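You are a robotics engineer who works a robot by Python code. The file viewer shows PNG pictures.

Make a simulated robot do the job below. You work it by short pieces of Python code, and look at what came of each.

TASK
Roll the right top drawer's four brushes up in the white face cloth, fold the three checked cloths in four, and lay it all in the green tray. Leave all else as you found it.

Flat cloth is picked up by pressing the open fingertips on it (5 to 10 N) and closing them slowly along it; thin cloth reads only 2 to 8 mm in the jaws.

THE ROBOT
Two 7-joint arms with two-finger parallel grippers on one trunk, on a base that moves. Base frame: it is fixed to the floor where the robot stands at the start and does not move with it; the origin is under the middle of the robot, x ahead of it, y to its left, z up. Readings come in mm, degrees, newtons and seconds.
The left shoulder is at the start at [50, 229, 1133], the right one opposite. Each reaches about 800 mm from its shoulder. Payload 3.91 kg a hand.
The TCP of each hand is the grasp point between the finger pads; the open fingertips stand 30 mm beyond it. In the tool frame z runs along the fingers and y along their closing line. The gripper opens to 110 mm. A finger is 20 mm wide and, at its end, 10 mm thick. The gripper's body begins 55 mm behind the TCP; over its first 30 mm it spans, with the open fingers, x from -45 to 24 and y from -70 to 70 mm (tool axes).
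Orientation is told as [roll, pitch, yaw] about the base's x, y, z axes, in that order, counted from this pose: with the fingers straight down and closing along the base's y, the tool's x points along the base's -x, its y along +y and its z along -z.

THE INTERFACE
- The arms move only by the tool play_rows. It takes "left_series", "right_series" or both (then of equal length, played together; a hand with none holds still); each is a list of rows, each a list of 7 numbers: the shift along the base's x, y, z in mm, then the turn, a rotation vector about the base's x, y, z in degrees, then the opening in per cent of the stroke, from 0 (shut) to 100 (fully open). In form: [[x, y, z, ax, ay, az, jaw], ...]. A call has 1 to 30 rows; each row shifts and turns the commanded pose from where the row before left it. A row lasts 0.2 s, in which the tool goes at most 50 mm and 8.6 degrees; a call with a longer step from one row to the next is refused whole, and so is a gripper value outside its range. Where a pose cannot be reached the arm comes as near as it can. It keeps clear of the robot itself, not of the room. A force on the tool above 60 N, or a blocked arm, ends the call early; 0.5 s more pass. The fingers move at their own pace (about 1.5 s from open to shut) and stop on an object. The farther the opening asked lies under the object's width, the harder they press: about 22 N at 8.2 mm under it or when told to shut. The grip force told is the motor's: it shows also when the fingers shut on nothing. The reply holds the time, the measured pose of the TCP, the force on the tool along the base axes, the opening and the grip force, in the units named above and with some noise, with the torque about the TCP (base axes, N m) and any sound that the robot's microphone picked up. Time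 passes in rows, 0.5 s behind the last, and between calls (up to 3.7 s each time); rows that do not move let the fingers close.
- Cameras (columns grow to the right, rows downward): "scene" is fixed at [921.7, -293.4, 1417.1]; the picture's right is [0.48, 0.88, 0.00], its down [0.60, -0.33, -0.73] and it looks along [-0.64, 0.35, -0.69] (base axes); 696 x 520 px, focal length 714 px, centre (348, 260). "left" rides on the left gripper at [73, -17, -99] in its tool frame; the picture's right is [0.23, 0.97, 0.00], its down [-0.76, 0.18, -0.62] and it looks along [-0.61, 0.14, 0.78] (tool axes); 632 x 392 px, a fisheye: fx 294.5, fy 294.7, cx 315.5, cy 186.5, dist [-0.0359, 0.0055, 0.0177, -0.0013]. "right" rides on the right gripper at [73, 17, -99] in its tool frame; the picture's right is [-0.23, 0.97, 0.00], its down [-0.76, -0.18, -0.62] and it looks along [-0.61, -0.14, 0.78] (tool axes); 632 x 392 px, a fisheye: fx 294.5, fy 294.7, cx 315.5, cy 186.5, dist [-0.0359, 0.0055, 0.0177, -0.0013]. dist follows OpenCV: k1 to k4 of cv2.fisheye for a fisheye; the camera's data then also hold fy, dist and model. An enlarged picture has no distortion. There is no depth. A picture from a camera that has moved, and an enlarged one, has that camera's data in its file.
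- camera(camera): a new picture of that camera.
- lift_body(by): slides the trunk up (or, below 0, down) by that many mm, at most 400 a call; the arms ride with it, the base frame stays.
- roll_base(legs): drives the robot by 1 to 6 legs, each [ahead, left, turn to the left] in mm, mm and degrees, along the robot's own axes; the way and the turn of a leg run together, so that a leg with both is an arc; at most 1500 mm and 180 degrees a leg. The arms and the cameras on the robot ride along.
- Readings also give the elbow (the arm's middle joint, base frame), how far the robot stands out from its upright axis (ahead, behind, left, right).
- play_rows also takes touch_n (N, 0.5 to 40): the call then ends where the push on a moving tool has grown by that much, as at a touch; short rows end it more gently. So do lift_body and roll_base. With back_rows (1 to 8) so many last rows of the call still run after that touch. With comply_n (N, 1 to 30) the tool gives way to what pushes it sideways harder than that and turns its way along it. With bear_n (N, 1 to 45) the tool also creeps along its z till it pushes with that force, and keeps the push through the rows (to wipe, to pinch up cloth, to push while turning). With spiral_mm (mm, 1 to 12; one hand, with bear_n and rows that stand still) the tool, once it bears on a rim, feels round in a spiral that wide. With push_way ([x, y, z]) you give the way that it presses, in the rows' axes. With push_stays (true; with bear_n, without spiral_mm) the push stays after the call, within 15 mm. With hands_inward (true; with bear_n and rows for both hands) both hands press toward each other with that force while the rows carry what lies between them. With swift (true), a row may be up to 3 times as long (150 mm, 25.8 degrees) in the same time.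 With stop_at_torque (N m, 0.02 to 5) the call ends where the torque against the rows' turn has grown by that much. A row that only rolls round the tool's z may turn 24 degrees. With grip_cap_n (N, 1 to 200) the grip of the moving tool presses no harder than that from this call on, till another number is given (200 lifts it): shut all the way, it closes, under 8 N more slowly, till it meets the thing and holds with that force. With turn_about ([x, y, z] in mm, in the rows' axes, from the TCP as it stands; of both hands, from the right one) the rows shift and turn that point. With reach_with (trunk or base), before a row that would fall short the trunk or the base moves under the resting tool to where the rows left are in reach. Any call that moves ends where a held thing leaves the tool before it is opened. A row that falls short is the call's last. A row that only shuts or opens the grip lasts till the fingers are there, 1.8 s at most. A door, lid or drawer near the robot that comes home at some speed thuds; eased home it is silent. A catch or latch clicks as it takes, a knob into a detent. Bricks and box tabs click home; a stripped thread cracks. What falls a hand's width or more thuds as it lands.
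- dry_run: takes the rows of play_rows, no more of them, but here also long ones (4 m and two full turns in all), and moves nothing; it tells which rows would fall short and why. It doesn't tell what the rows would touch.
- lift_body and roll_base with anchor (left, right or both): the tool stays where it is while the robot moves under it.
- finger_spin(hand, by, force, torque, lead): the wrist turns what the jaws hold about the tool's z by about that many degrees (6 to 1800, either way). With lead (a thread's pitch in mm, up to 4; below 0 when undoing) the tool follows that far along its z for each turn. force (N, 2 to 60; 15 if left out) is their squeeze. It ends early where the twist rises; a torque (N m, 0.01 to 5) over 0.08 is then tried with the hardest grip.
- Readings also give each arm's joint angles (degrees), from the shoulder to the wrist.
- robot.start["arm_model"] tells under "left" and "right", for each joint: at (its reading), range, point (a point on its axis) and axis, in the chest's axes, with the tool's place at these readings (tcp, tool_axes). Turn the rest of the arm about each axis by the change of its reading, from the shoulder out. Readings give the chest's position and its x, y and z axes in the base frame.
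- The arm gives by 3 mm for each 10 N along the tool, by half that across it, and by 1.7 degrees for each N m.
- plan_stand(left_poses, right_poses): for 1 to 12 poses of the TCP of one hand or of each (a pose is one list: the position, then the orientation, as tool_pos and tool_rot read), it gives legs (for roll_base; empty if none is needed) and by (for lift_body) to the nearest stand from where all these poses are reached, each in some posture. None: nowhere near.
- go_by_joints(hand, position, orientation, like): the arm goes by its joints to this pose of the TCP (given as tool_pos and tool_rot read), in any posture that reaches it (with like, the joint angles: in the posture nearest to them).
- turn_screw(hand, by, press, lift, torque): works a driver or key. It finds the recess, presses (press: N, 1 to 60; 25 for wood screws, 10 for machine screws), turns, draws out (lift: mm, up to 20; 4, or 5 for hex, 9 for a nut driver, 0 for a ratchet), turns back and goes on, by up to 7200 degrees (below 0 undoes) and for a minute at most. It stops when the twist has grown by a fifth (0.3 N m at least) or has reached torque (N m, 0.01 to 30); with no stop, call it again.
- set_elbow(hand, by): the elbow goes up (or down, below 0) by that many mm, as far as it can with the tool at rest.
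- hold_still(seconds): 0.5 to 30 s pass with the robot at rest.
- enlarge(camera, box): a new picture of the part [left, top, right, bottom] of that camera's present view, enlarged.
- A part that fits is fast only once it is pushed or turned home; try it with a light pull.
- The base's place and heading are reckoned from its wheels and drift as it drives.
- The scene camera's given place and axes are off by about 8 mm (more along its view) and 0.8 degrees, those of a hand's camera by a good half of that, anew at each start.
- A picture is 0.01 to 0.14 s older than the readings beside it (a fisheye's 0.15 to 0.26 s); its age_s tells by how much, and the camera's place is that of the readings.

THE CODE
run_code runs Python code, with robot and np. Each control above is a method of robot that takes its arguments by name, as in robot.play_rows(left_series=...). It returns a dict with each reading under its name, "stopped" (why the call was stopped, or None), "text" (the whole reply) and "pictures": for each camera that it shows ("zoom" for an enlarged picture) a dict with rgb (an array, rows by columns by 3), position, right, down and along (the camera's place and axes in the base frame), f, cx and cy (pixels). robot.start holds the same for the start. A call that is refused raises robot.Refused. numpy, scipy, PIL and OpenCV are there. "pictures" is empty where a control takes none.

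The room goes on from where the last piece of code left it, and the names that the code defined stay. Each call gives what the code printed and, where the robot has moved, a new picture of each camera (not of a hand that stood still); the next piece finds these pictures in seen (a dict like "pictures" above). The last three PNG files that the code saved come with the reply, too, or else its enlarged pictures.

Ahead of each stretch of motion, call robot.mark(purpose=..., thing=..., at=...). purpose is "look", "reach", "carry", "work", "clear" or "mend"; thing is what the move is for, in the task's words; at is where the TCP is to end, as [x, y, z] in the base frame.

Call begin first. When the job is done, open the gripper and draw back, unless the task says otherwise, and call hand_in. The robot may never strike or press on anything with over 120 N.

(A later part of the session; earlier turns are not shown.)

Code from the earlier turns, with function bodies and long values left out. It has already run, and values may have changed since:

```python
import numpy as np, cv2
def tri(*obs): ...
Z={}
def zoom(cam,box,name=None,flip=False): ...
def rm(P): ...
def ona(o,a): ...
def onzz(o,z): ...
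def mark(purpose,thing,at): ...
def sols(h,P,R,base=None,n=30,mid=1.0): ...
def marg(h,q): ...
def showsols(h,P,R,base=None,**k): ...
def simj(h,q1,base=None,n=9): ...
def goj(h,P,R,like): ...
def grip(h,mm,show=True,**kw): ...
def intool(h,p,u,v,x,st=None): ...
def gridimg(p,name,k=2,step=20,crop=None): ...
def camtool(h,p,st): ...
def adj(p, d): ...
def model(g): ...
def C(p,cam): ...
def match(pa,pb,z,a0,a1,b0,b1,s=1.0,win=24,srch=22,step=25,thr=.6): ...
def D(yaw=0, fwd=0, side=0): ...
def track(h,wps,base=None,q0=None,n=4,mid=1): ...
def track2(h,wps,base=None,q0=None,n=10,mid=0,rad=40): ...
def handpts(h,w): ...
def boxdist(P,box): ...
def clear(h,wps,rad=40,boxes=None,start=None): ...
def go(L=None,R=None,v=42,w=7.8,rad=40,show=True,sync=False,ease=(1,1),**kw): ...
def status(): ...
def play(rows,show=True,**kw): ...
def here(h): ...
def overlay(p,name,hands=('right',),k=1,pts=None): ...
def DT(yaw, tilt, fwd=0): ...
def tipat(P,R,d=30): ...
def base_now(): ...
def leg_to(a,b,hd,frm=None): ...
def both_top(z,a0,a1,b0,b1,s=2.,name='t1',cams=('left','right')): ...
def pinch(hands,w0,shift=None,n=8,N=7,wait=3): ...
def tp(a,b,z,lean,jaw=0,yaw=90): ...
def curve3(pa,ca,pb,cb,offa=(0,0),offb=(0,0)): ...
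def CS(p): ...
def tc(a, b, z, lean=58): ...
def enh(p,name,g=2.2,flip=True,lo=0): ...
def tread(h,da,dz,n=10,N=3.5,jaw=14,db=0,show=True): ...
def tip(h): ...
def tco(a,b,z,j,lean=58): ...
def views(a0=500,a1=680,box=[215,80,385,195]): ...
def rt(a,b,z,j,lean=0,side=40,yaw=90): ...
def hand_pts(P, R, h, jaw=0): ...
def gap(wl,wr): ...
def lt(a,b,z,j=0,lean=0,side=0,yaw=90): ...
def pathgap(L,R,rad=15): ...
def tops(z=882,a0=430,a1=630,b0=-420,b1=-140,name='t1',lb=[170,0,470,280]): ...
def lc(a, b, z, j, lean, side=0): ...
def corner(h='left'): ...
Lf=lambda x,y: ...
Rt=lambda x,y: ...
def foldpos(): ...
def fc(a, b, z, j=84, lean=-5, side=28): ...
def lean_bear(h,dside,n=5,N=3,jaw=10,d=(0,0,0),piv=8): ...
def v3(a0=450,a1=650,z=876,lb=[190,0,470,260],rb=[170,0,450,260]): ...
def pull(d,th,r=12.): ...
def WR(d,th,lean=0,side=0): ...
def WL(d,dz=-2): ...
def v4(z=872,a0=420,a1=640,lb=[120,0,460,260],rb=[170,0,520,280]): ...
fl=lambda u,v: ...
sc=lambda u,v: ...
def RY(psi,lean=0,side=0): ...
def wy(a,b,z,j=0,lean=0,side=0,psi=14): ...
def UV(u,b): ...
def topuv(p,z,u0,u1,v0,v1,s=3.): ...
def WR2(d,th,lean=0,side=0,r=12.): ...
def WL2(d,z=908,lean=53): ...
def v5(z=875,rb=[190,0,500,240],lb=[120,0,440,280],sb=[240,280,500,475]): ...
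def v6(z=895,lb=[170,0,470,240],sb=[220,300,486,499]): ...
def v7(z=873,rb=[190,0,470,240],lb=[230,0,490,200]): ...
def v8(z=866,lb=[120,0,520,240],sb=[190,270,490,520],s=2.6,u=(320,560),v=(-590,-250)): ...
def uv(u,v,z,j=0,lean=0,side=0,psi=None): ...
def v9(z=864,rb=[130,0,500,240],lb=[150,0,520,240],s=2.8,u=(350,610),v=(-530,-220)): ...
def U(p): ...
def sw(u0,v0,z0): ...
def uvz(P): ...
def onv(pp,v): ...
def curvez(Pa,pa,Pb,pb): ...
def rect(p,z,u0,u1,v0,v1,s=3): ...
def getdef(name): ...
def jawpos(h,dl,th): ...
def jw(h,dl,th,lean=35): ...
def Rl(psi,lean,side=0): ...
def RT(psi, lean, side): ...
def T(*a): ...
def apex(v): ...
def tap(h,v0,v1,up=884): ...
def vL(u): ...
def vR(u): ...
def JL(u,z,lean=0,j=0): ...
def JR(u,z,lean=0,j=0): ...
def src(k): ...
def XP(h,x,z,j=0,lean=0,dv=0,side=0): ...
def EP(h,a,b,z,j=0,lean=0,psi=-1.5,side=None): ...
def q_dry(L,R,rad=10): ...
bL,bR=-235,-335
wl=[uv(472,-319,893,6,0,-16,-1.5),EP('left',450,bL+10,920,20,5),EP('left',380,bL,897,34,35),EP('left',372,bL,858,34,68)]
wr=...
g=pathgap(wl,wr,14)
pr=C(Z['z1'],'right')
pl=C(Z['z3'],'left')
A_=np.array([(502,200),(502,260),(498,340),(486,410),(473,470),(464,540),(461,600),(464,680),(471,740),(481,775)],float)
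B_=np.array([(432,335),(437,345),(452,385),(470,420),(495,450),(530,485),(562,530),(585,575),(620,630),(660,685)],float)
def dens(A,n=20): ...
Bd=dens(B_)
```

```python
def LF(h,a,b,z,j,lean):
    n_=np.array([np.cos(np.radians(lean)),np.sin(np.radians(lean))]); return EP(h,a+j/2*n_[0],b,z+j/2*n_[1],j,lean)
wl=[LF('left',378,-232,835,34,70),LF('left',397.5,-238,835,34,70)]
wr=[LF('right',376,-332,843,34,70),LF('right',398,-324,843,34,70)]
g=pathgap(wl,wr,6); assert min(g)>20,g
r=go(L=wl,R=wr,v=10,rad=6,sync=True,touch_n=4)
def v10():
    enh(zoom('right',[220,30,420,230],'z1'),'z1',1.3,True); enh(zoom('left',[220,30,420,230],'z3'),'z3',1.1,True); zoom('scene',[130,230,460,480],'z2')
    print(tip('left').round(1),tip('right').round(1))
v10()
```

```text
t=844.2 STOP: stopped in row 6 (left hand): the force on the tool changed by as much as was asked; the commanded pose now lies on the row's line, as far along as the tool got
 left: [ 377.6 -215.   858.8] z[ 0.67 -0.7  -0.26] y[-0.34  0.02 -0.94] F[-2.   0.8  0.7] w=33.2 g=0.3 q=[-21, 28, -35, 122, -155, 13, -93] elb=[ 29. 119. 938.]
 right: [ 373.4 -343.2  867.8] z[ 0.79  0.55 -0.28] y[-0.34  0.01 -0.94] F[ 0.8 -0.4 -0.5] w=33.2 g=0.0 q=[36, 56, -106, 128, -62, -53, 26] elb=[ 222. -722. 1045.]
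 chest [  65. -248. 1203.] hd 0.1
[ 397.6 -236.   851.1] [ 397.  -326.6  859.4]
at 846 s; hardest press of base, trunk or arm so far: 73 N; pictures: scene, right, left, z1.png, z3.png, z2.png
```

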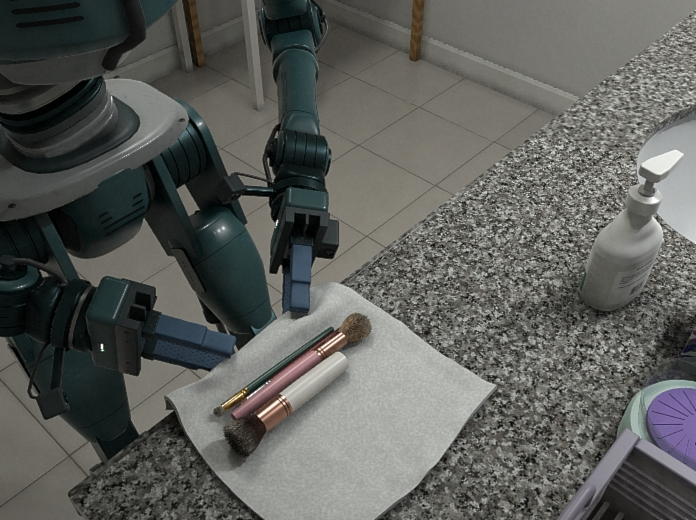

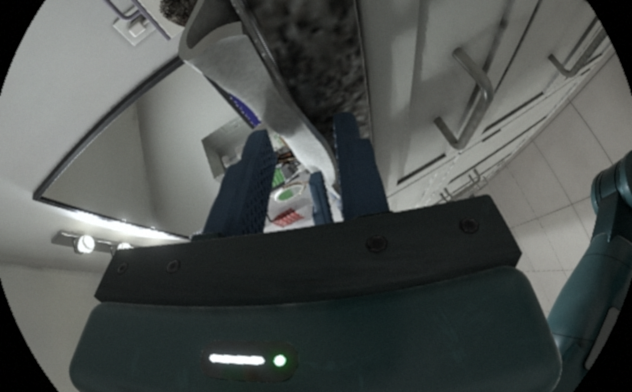

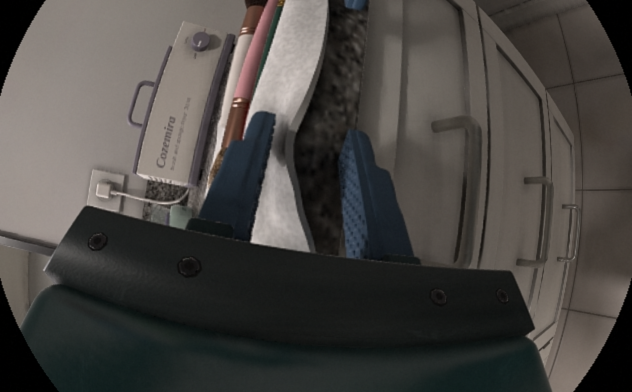

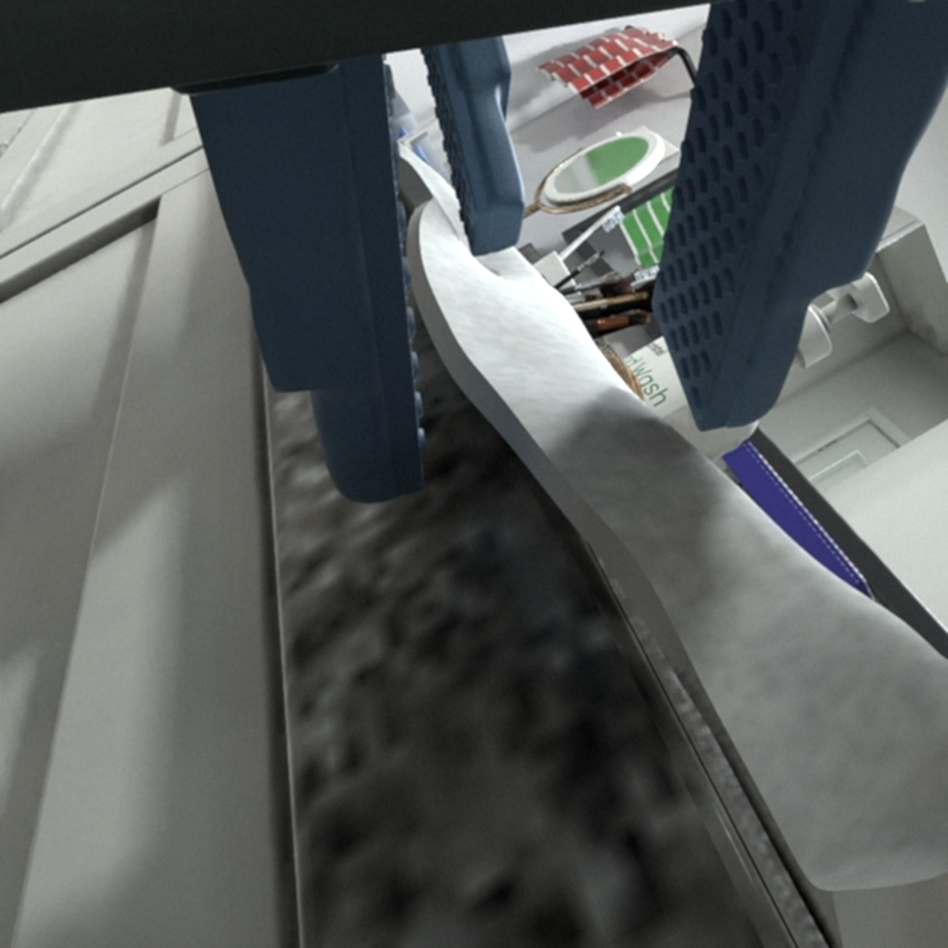

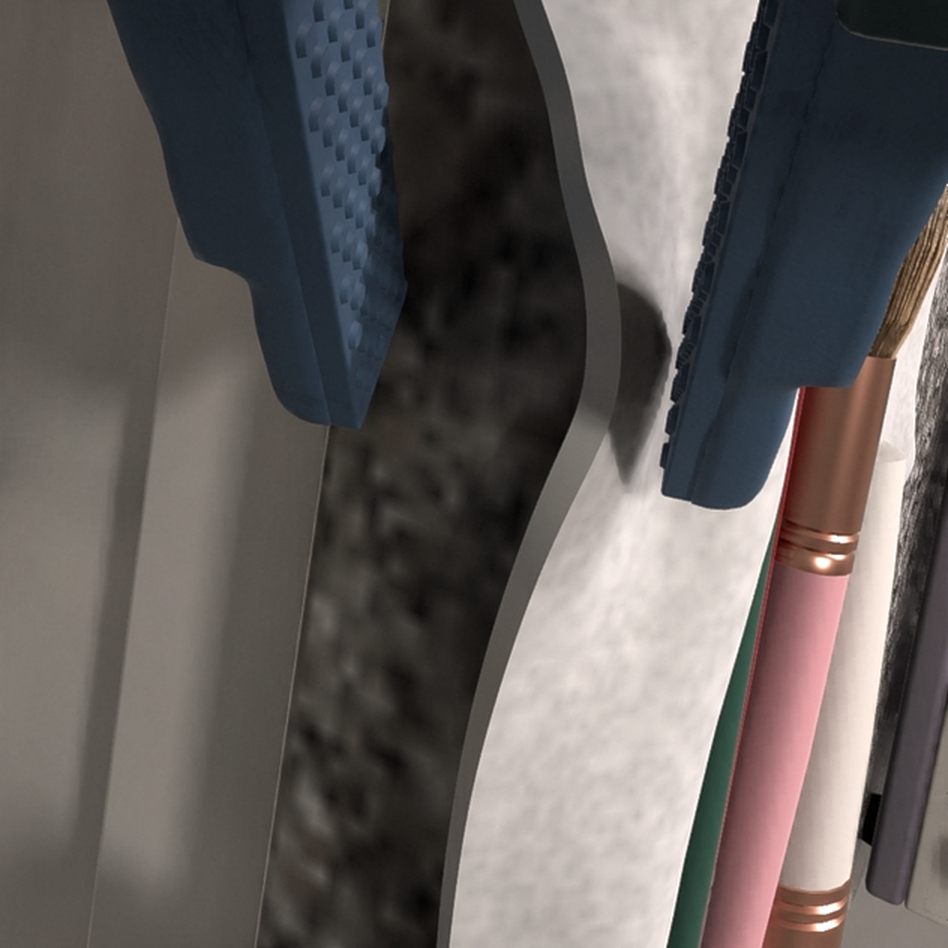

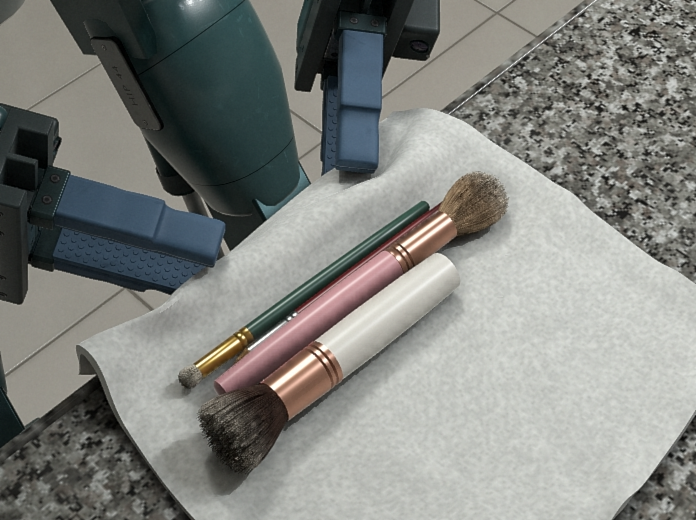

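```python
wl=[LF('left',393,-236,838,31,70),LF('left',396,-236.5,850,19,70),LF('left',397,-237,859,14,70)]
wr=[LF('right',398,-324,843,33,70),LF('right',397,-324,852,26,70),LF('right',396,-324,859,18,70)]
r=go(L=wl,R=wr,v=4,rad=3,sync=True)
v10()
```

```text
t=851.4
 left: [ 375.2 -215.1  868.3] z[ 0.66 -0.7  -0.27] y[-0.36  0.02 -0.93] F[-9.4  2.2 -7. ] w=15.8 g=4.9 q=[-24, 24, -30, 124, -144, 19, -106] elb=[ 12. 101. 937.]
 right: [ 375.5 -340.4  876.1] z[ 0.78  0.55 -0.28] y[-0.34  0.01 -0.94] F[ 1.  -0.2 -0.4] w=16.8 g=0.1 q=[36, 56, -106, 129, -60, -53, 25] elb=[ 224. -722. 1048.]
 chest [  65. -248. 1204.] hd 0.1
[ 395.  -236.2  860.2] [ 399.1 -323.8  867.8]
at 852 s; hardest press of base, trunk or arm so far: 73 N; pictures: scene, right, left, z1.png, z3.png, z2.png
```

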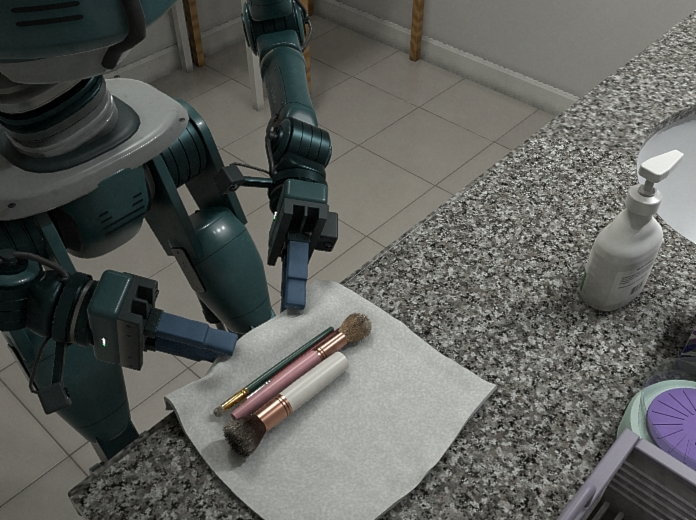

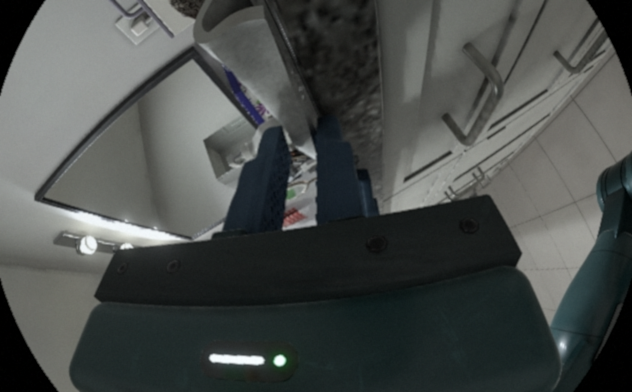

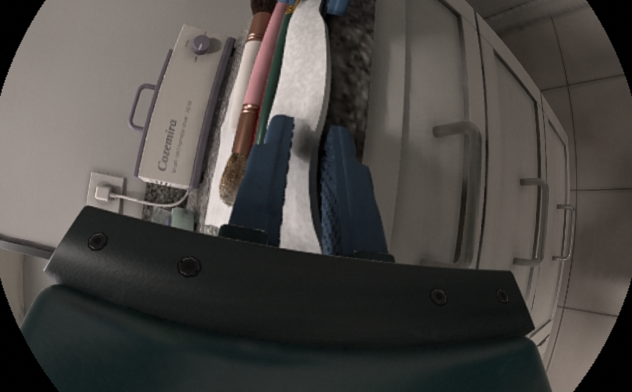

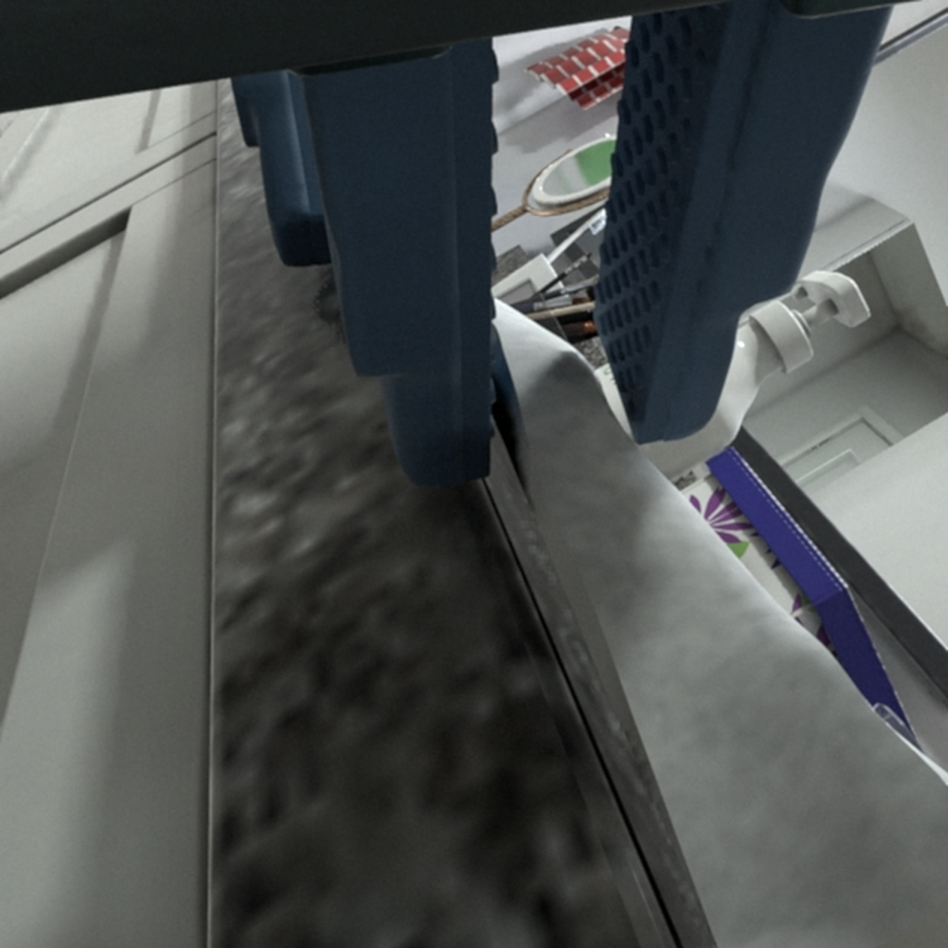

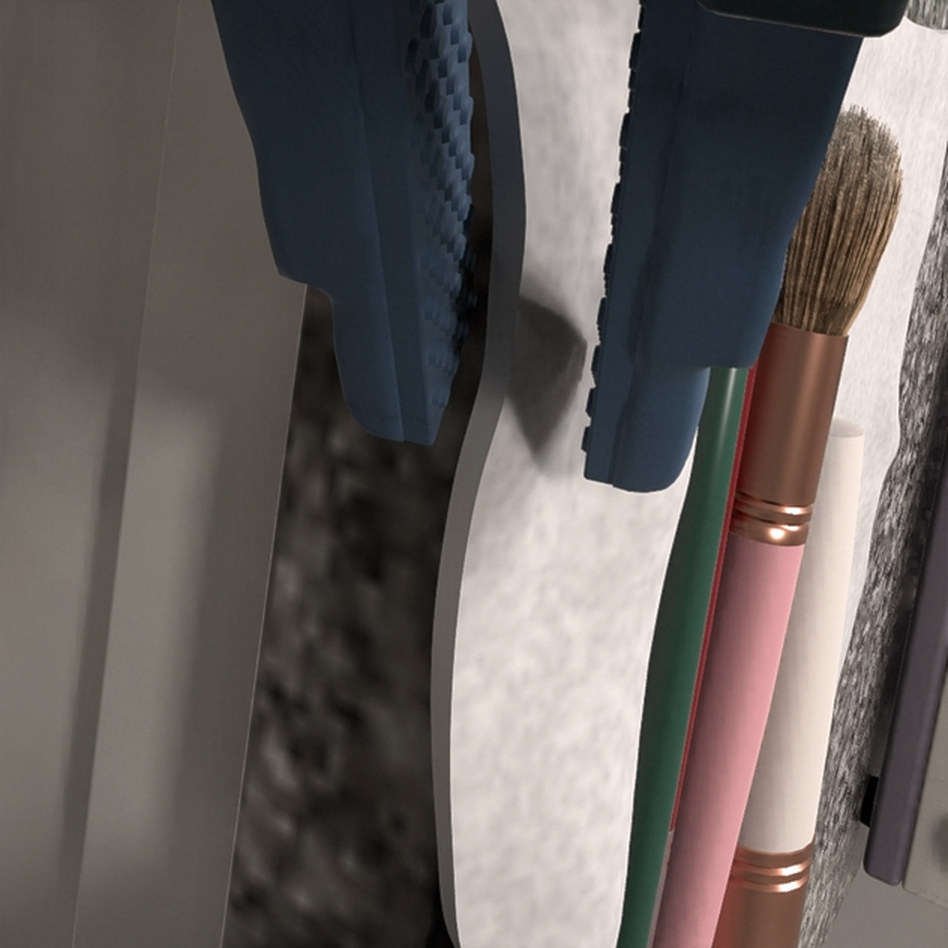

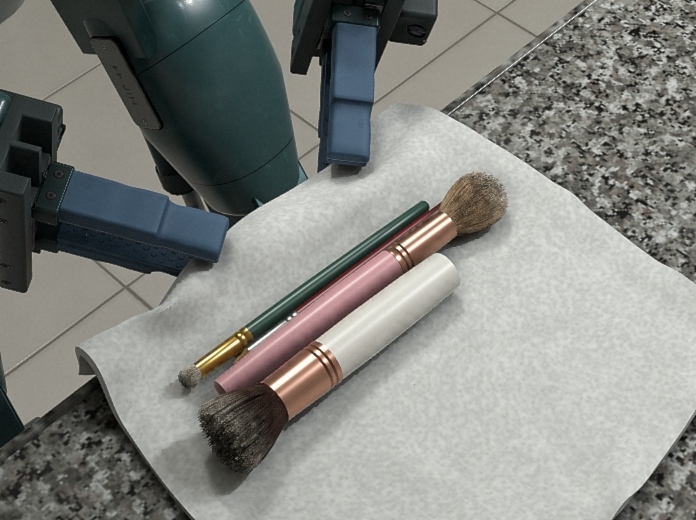

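```python
wl=[EP('left',392.5,-235.5,861,15,70),EP('left',394,-236,869,7,70),EP('left',397,-237,872,0,70)]
wr=[LF('right',386,-322,853,22,70)]
r=go(L=wl,R=wr,v=4,rad=3,sync=True,show=False)
r=grip('left',0)
v10()
```

```text
Traceback (most recent call last):
  File "code432", line 3, in <module>
    r=go(L=wl,R=wr,v=4,rad=3,sync=True,show=False)
  File "code39", line 3, in go
    rows=plan(L,R,v,w,rad,ease,sync);
  File "code11", line 59, in plan
    c=np.r_[0,np.cumsum(np.maximum(np.diff(Cs['left']),np.diff(Cs['right'])))]; Cs={h:c for h in Cs}
                        ~~~~~~~~~~^^^^^^^^^^^^^^^^^^^^^^^^^^^^^^^^^^^^^^^^^^
ValueError: operands could not be broadcast together with shapes (300,) (100,)
at 852 s; hardest press of base, trunk or arm so far: 73 N; pictures: none, as the robot has not moved
```

```python
r=go(L=wl,R=wr,v=4,rad=3,show=False)
r=grip('left',0)
v10()
```

```text
t=853.5
 left: [ 380.5 -217.2  884.1] z[ 0.68 -0.69 -0.23] y[-0.33 -0.   -0.95] F[-0.9  0.3  0.5] w=2.7 g=21.9 q=[-25, 23, -30, 125, -145, 18, -106] elb=[  8.  92. 934.]
 right: [ 366.6 -338.4  870.7] z[ 0.79  0.55 -0.28] y[-0.34  0.01 -0.94] F[ 0.8 -0.3 -0.1] w=23.0 g=0.0 q=[35, 55, -106, 129, -62, -54, 24] elb=[ 221. -719. 1042.]
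 chest [  65. -248. 1204.] hd 0.1
[ 401.  -238.1  877.1] [ 390.2 -321.8  862.4]
at 854 s; hardest press of base, trunk or arm so far: 73 N; pictures: scene, right, left, z1.png, z3.png, z2.png
```

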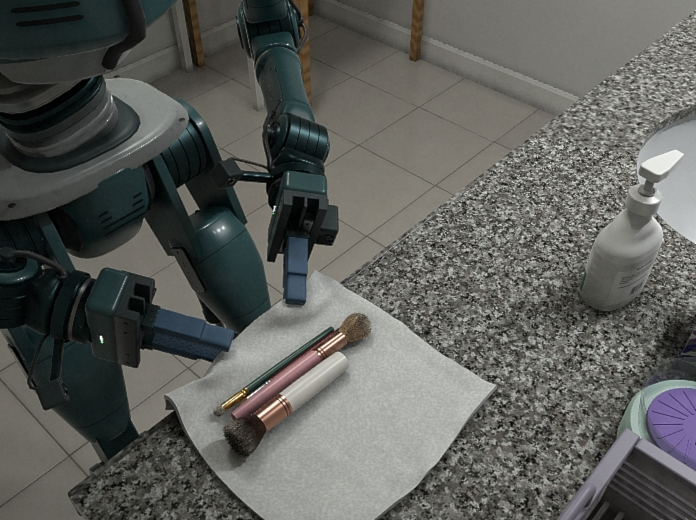

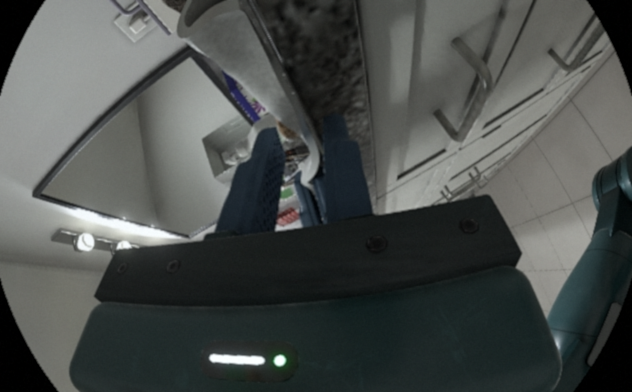

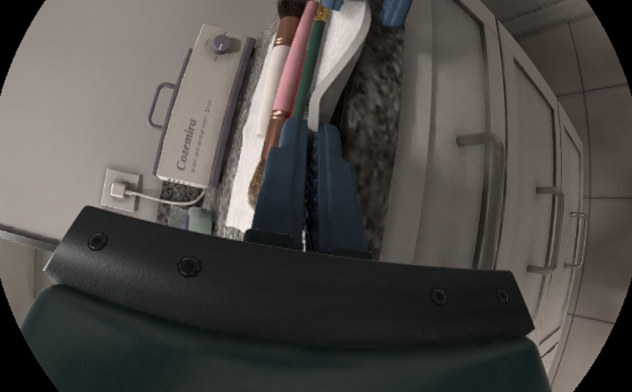

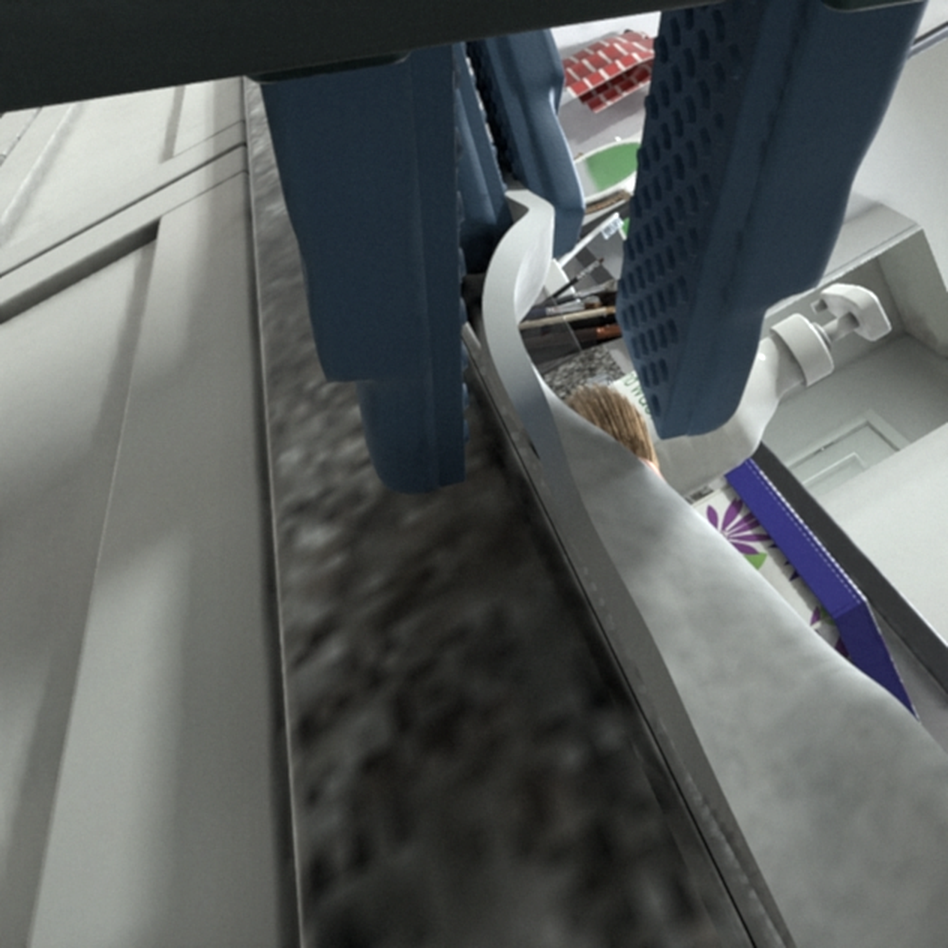

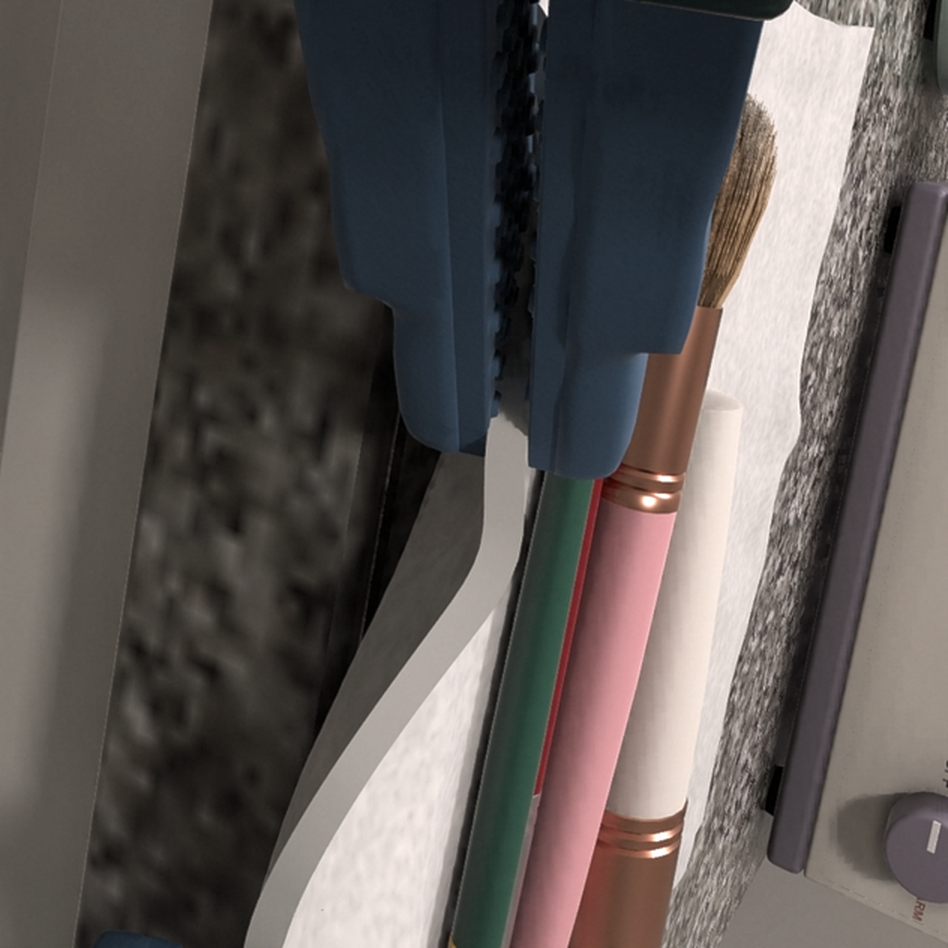

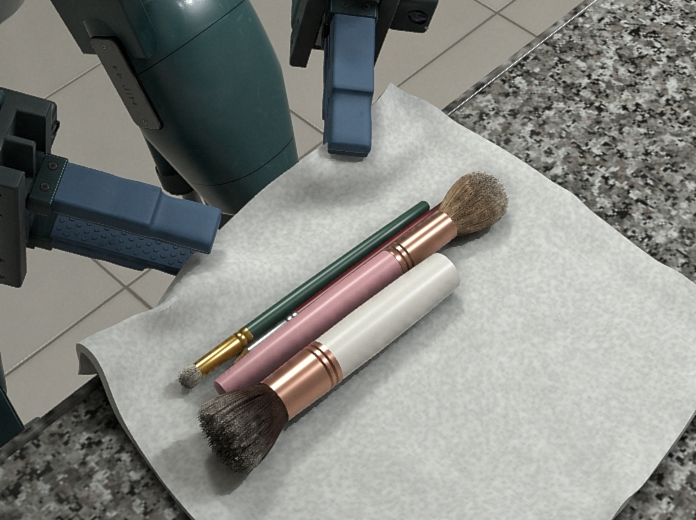

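```python
wl=[EP('left',403,-238,882,0,70),EP('left',404,-238,886,0,70),EP('left',404,-238,886,0,70)]
wr=[LF('right',394,-318,852,23,70),LF('right',394,-317,861,23,70),LF('right',397,-317,869,23,70)]
r=go(L=wl,R=wr,v=4,rad=3,sync=True)
v10()
```

```text
t=855.6
 left: [ 384.2 -216.8  893.4] z[ 0.67 -0.7  -0.25] y[-0.34  0.01 -0.94] F[-1.1  0.2  0.5] w=2.7 g=21.9 q=[-24, 22, -29, 127, -146, 22, -105] elb=[ 11.  89. 932.]
 right: [ 376.8 -333.4  889.2] z[ 0.78  0.55 -0.29] y[-0.35  0.01 -0.94] F[ 0.8 -0.3 -0.2] w=23.0 g=0.2 q=[37, 55, -105, 132, -56, -54, 21] elb=[ 227. -721. 1047.]
 chest [  65. -248. 1204.] hd 0.1
[ 404.3 -237.8  886. ] [ 400.3 -316.8  880.6]
at 856 s; hardest press of base, trunk or arm so far: 73 N; pictures: scene, right, left, z1.png, z3.png, z2.png
```

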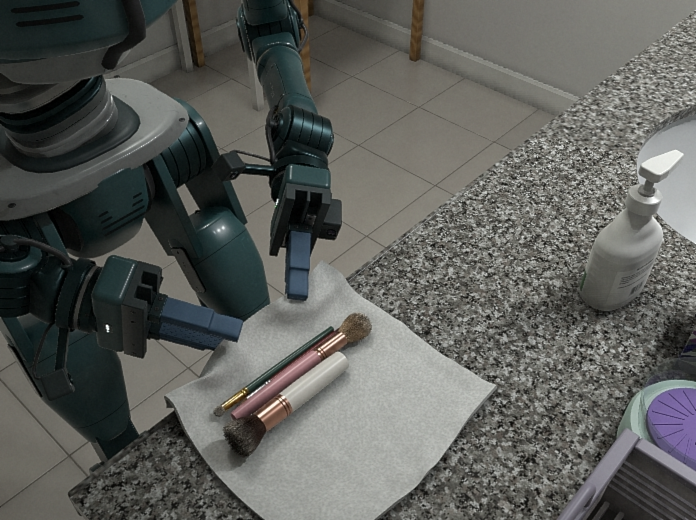

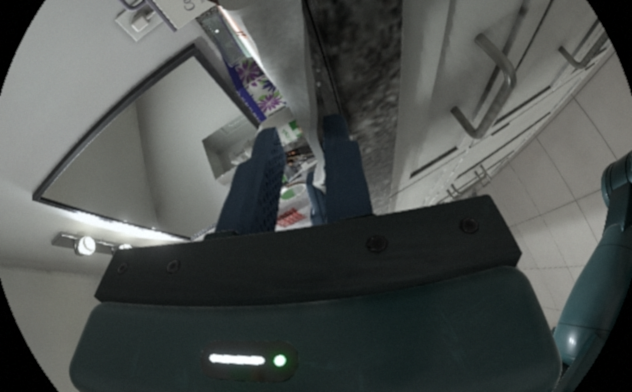

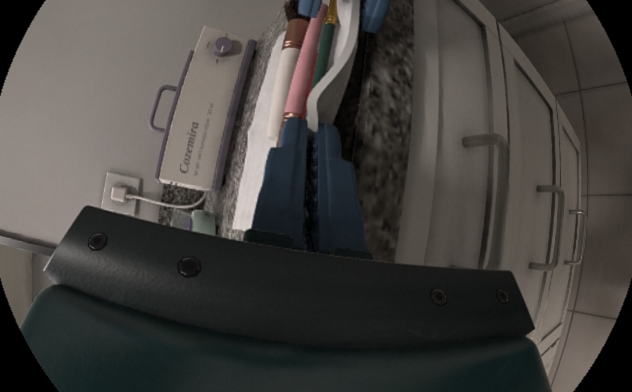

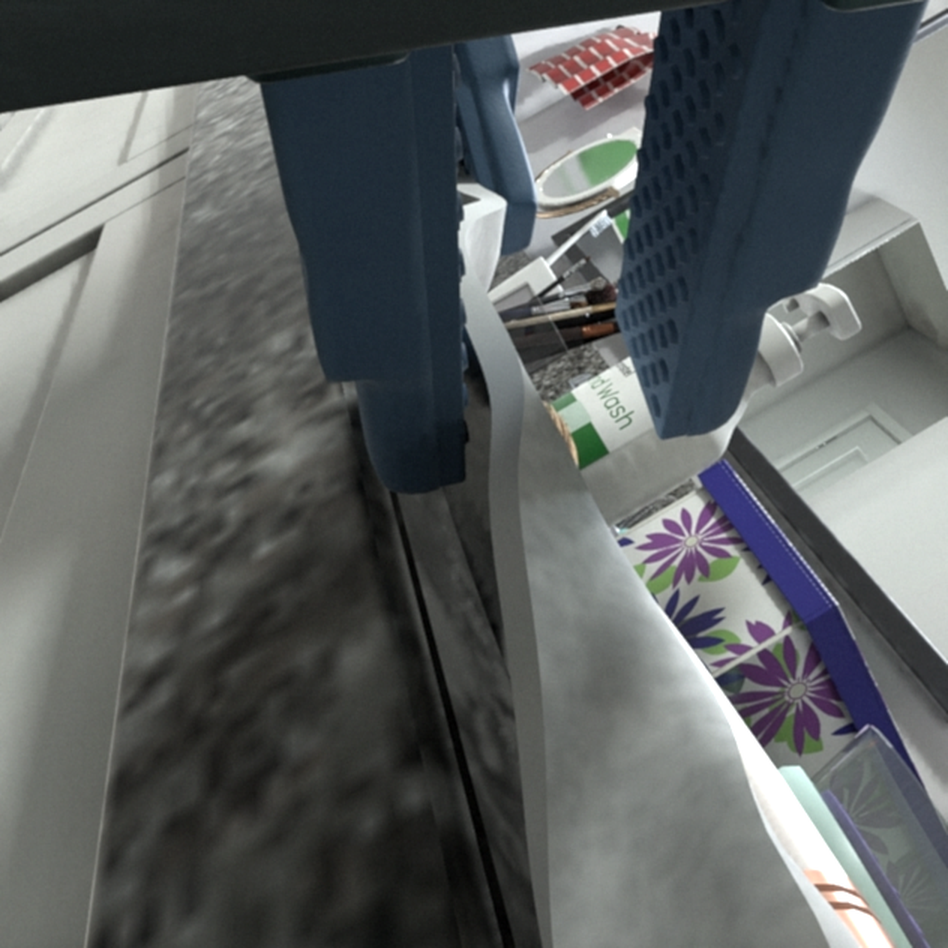

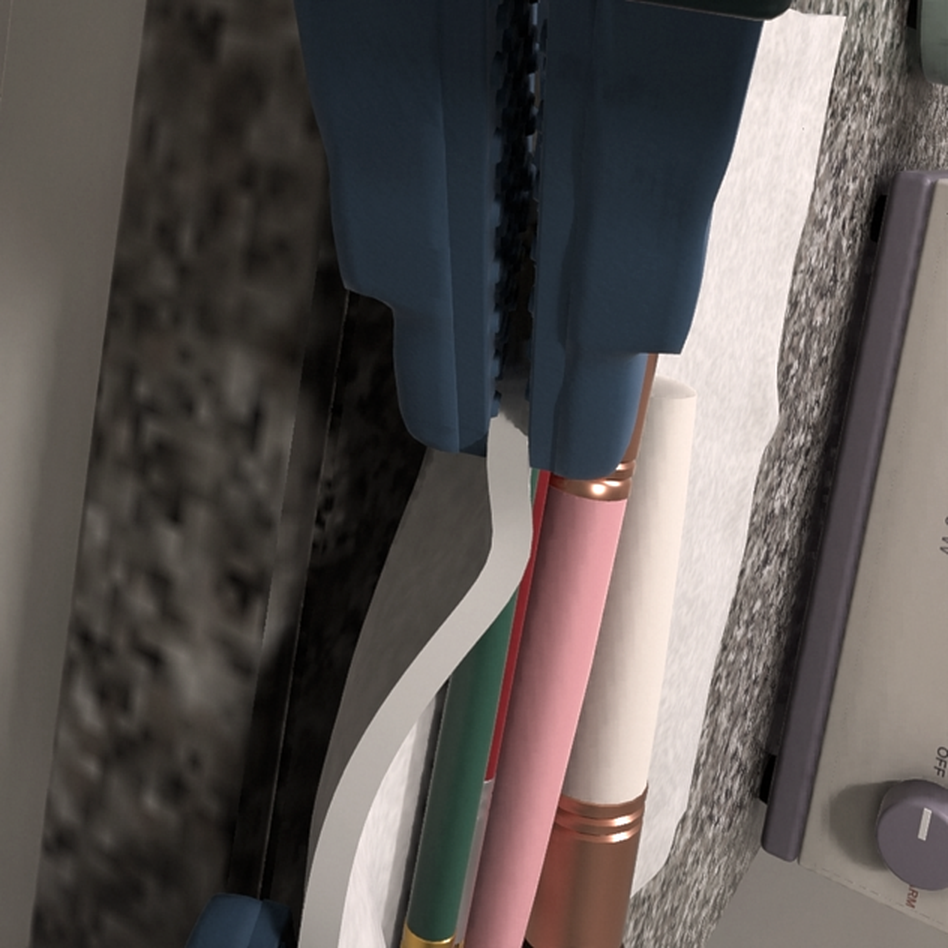

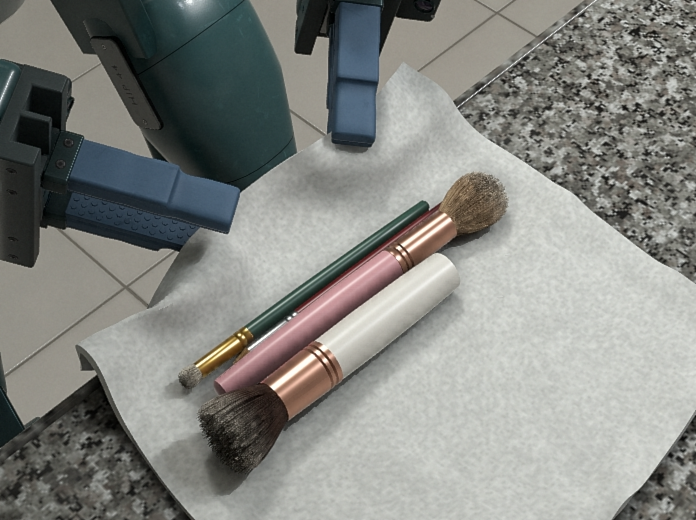

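```python
r=go(R=[LF('right',399,-317,871.5,23,70),LF('right',408,-318,872,22,70)],v=4,rad=2,show=False)
enh(zoom('right',[220,30,420,230],'z4'),'z4',1.3,True); zoom('scene',[180,290,300,400],'z2')
```

```text
at 857 s; hardest press of base, trunk or arm so far: 73 N; pictures: scene, right, z4.png, z2.png
```

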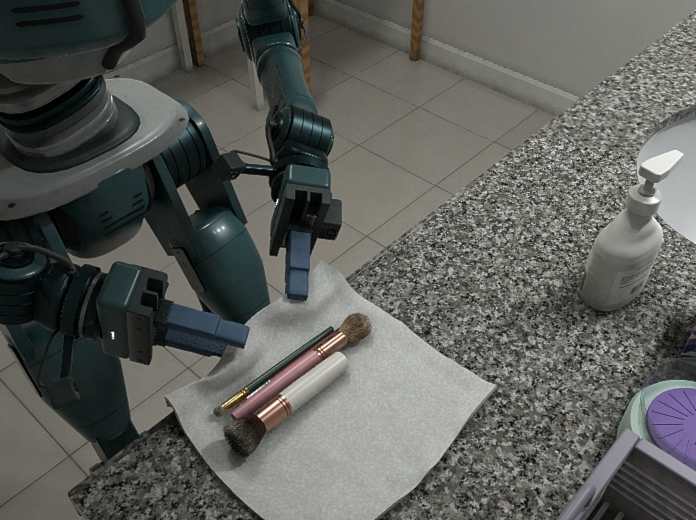

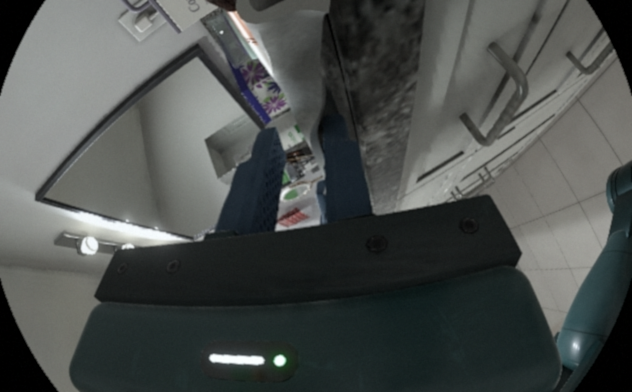

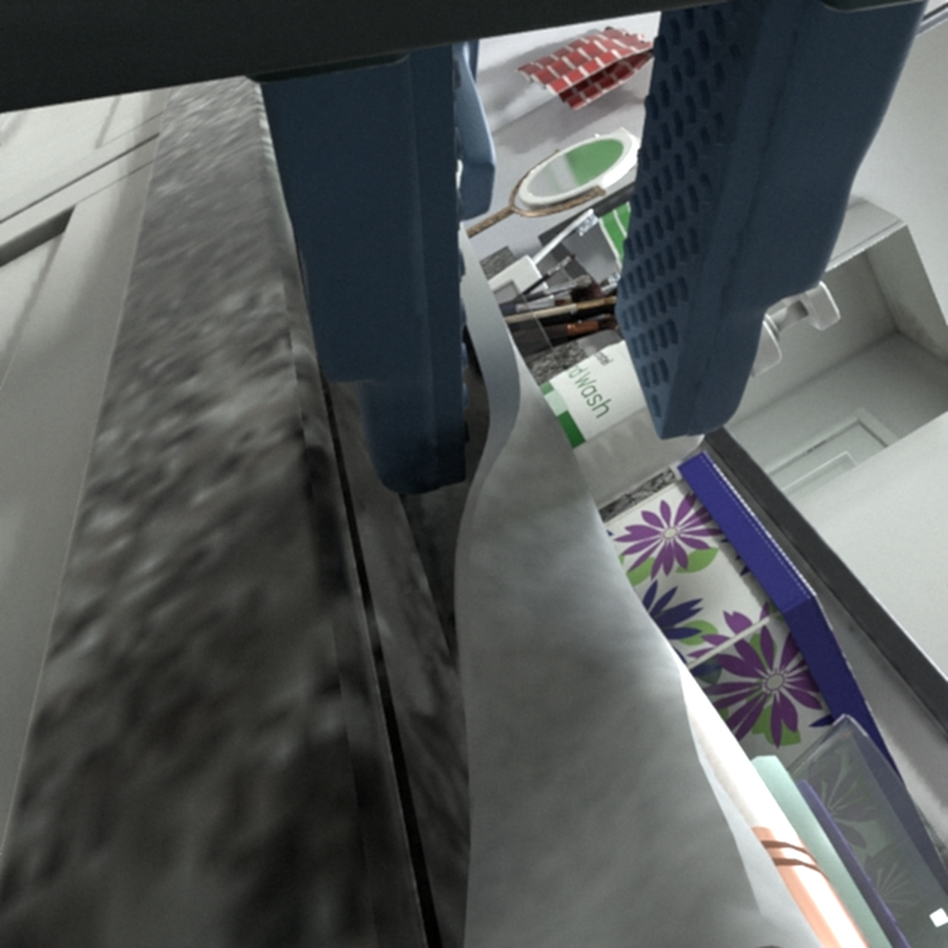

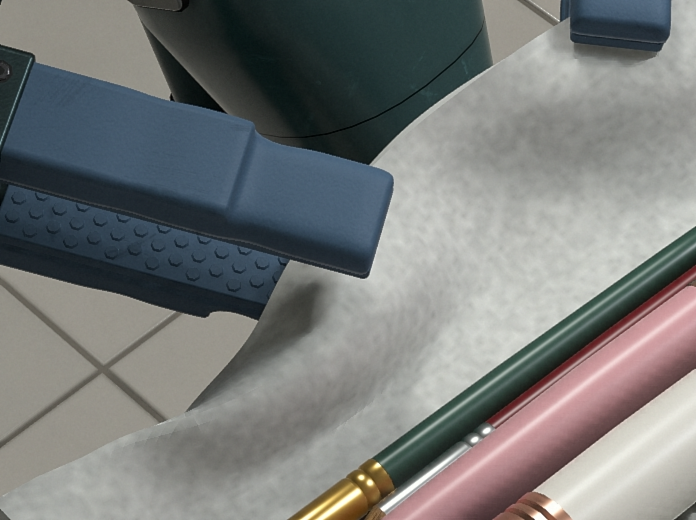

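```python
r=go(R=[LF('right',411,-318,875,8,70),LF('right',412,-318,878,0,70)],v=2,rad=1,show=False)
r=grip('right',0)
v10()
```

```text
t=858.7
 left: [ 384.2 -216.8  893.4] z[ 0.67 -0.7  -0.25] y[-0.34  0.01 -0.94] F[-1.1  0.2  0.3] w=2.7 g=21.8 q=[-24, 22, -29, 127, -146, 22, -105] elb=[ 11.  89. 932.]
 right: [ 388.4 -334.4  886.1] z[ 0.79  0.55 -0.28] y[-0.34  0.   -0.94] F[ 0.7 -0.2 -0.2] w=2.7 g=22.1 q=[38, 55, -104, 130, -55, -52, 21] elb=[ 230. -720. 1048.]
 chest [  65. -248. 1204.] hd 0.1
[ 404.3 -237.8  886. ] [ 412.  -317.9  877.6]
at 859 s; hardest press of base, trunk or arm so far: 73 N; pictures: scene, right, z1.png, z3.png, z2.png
```

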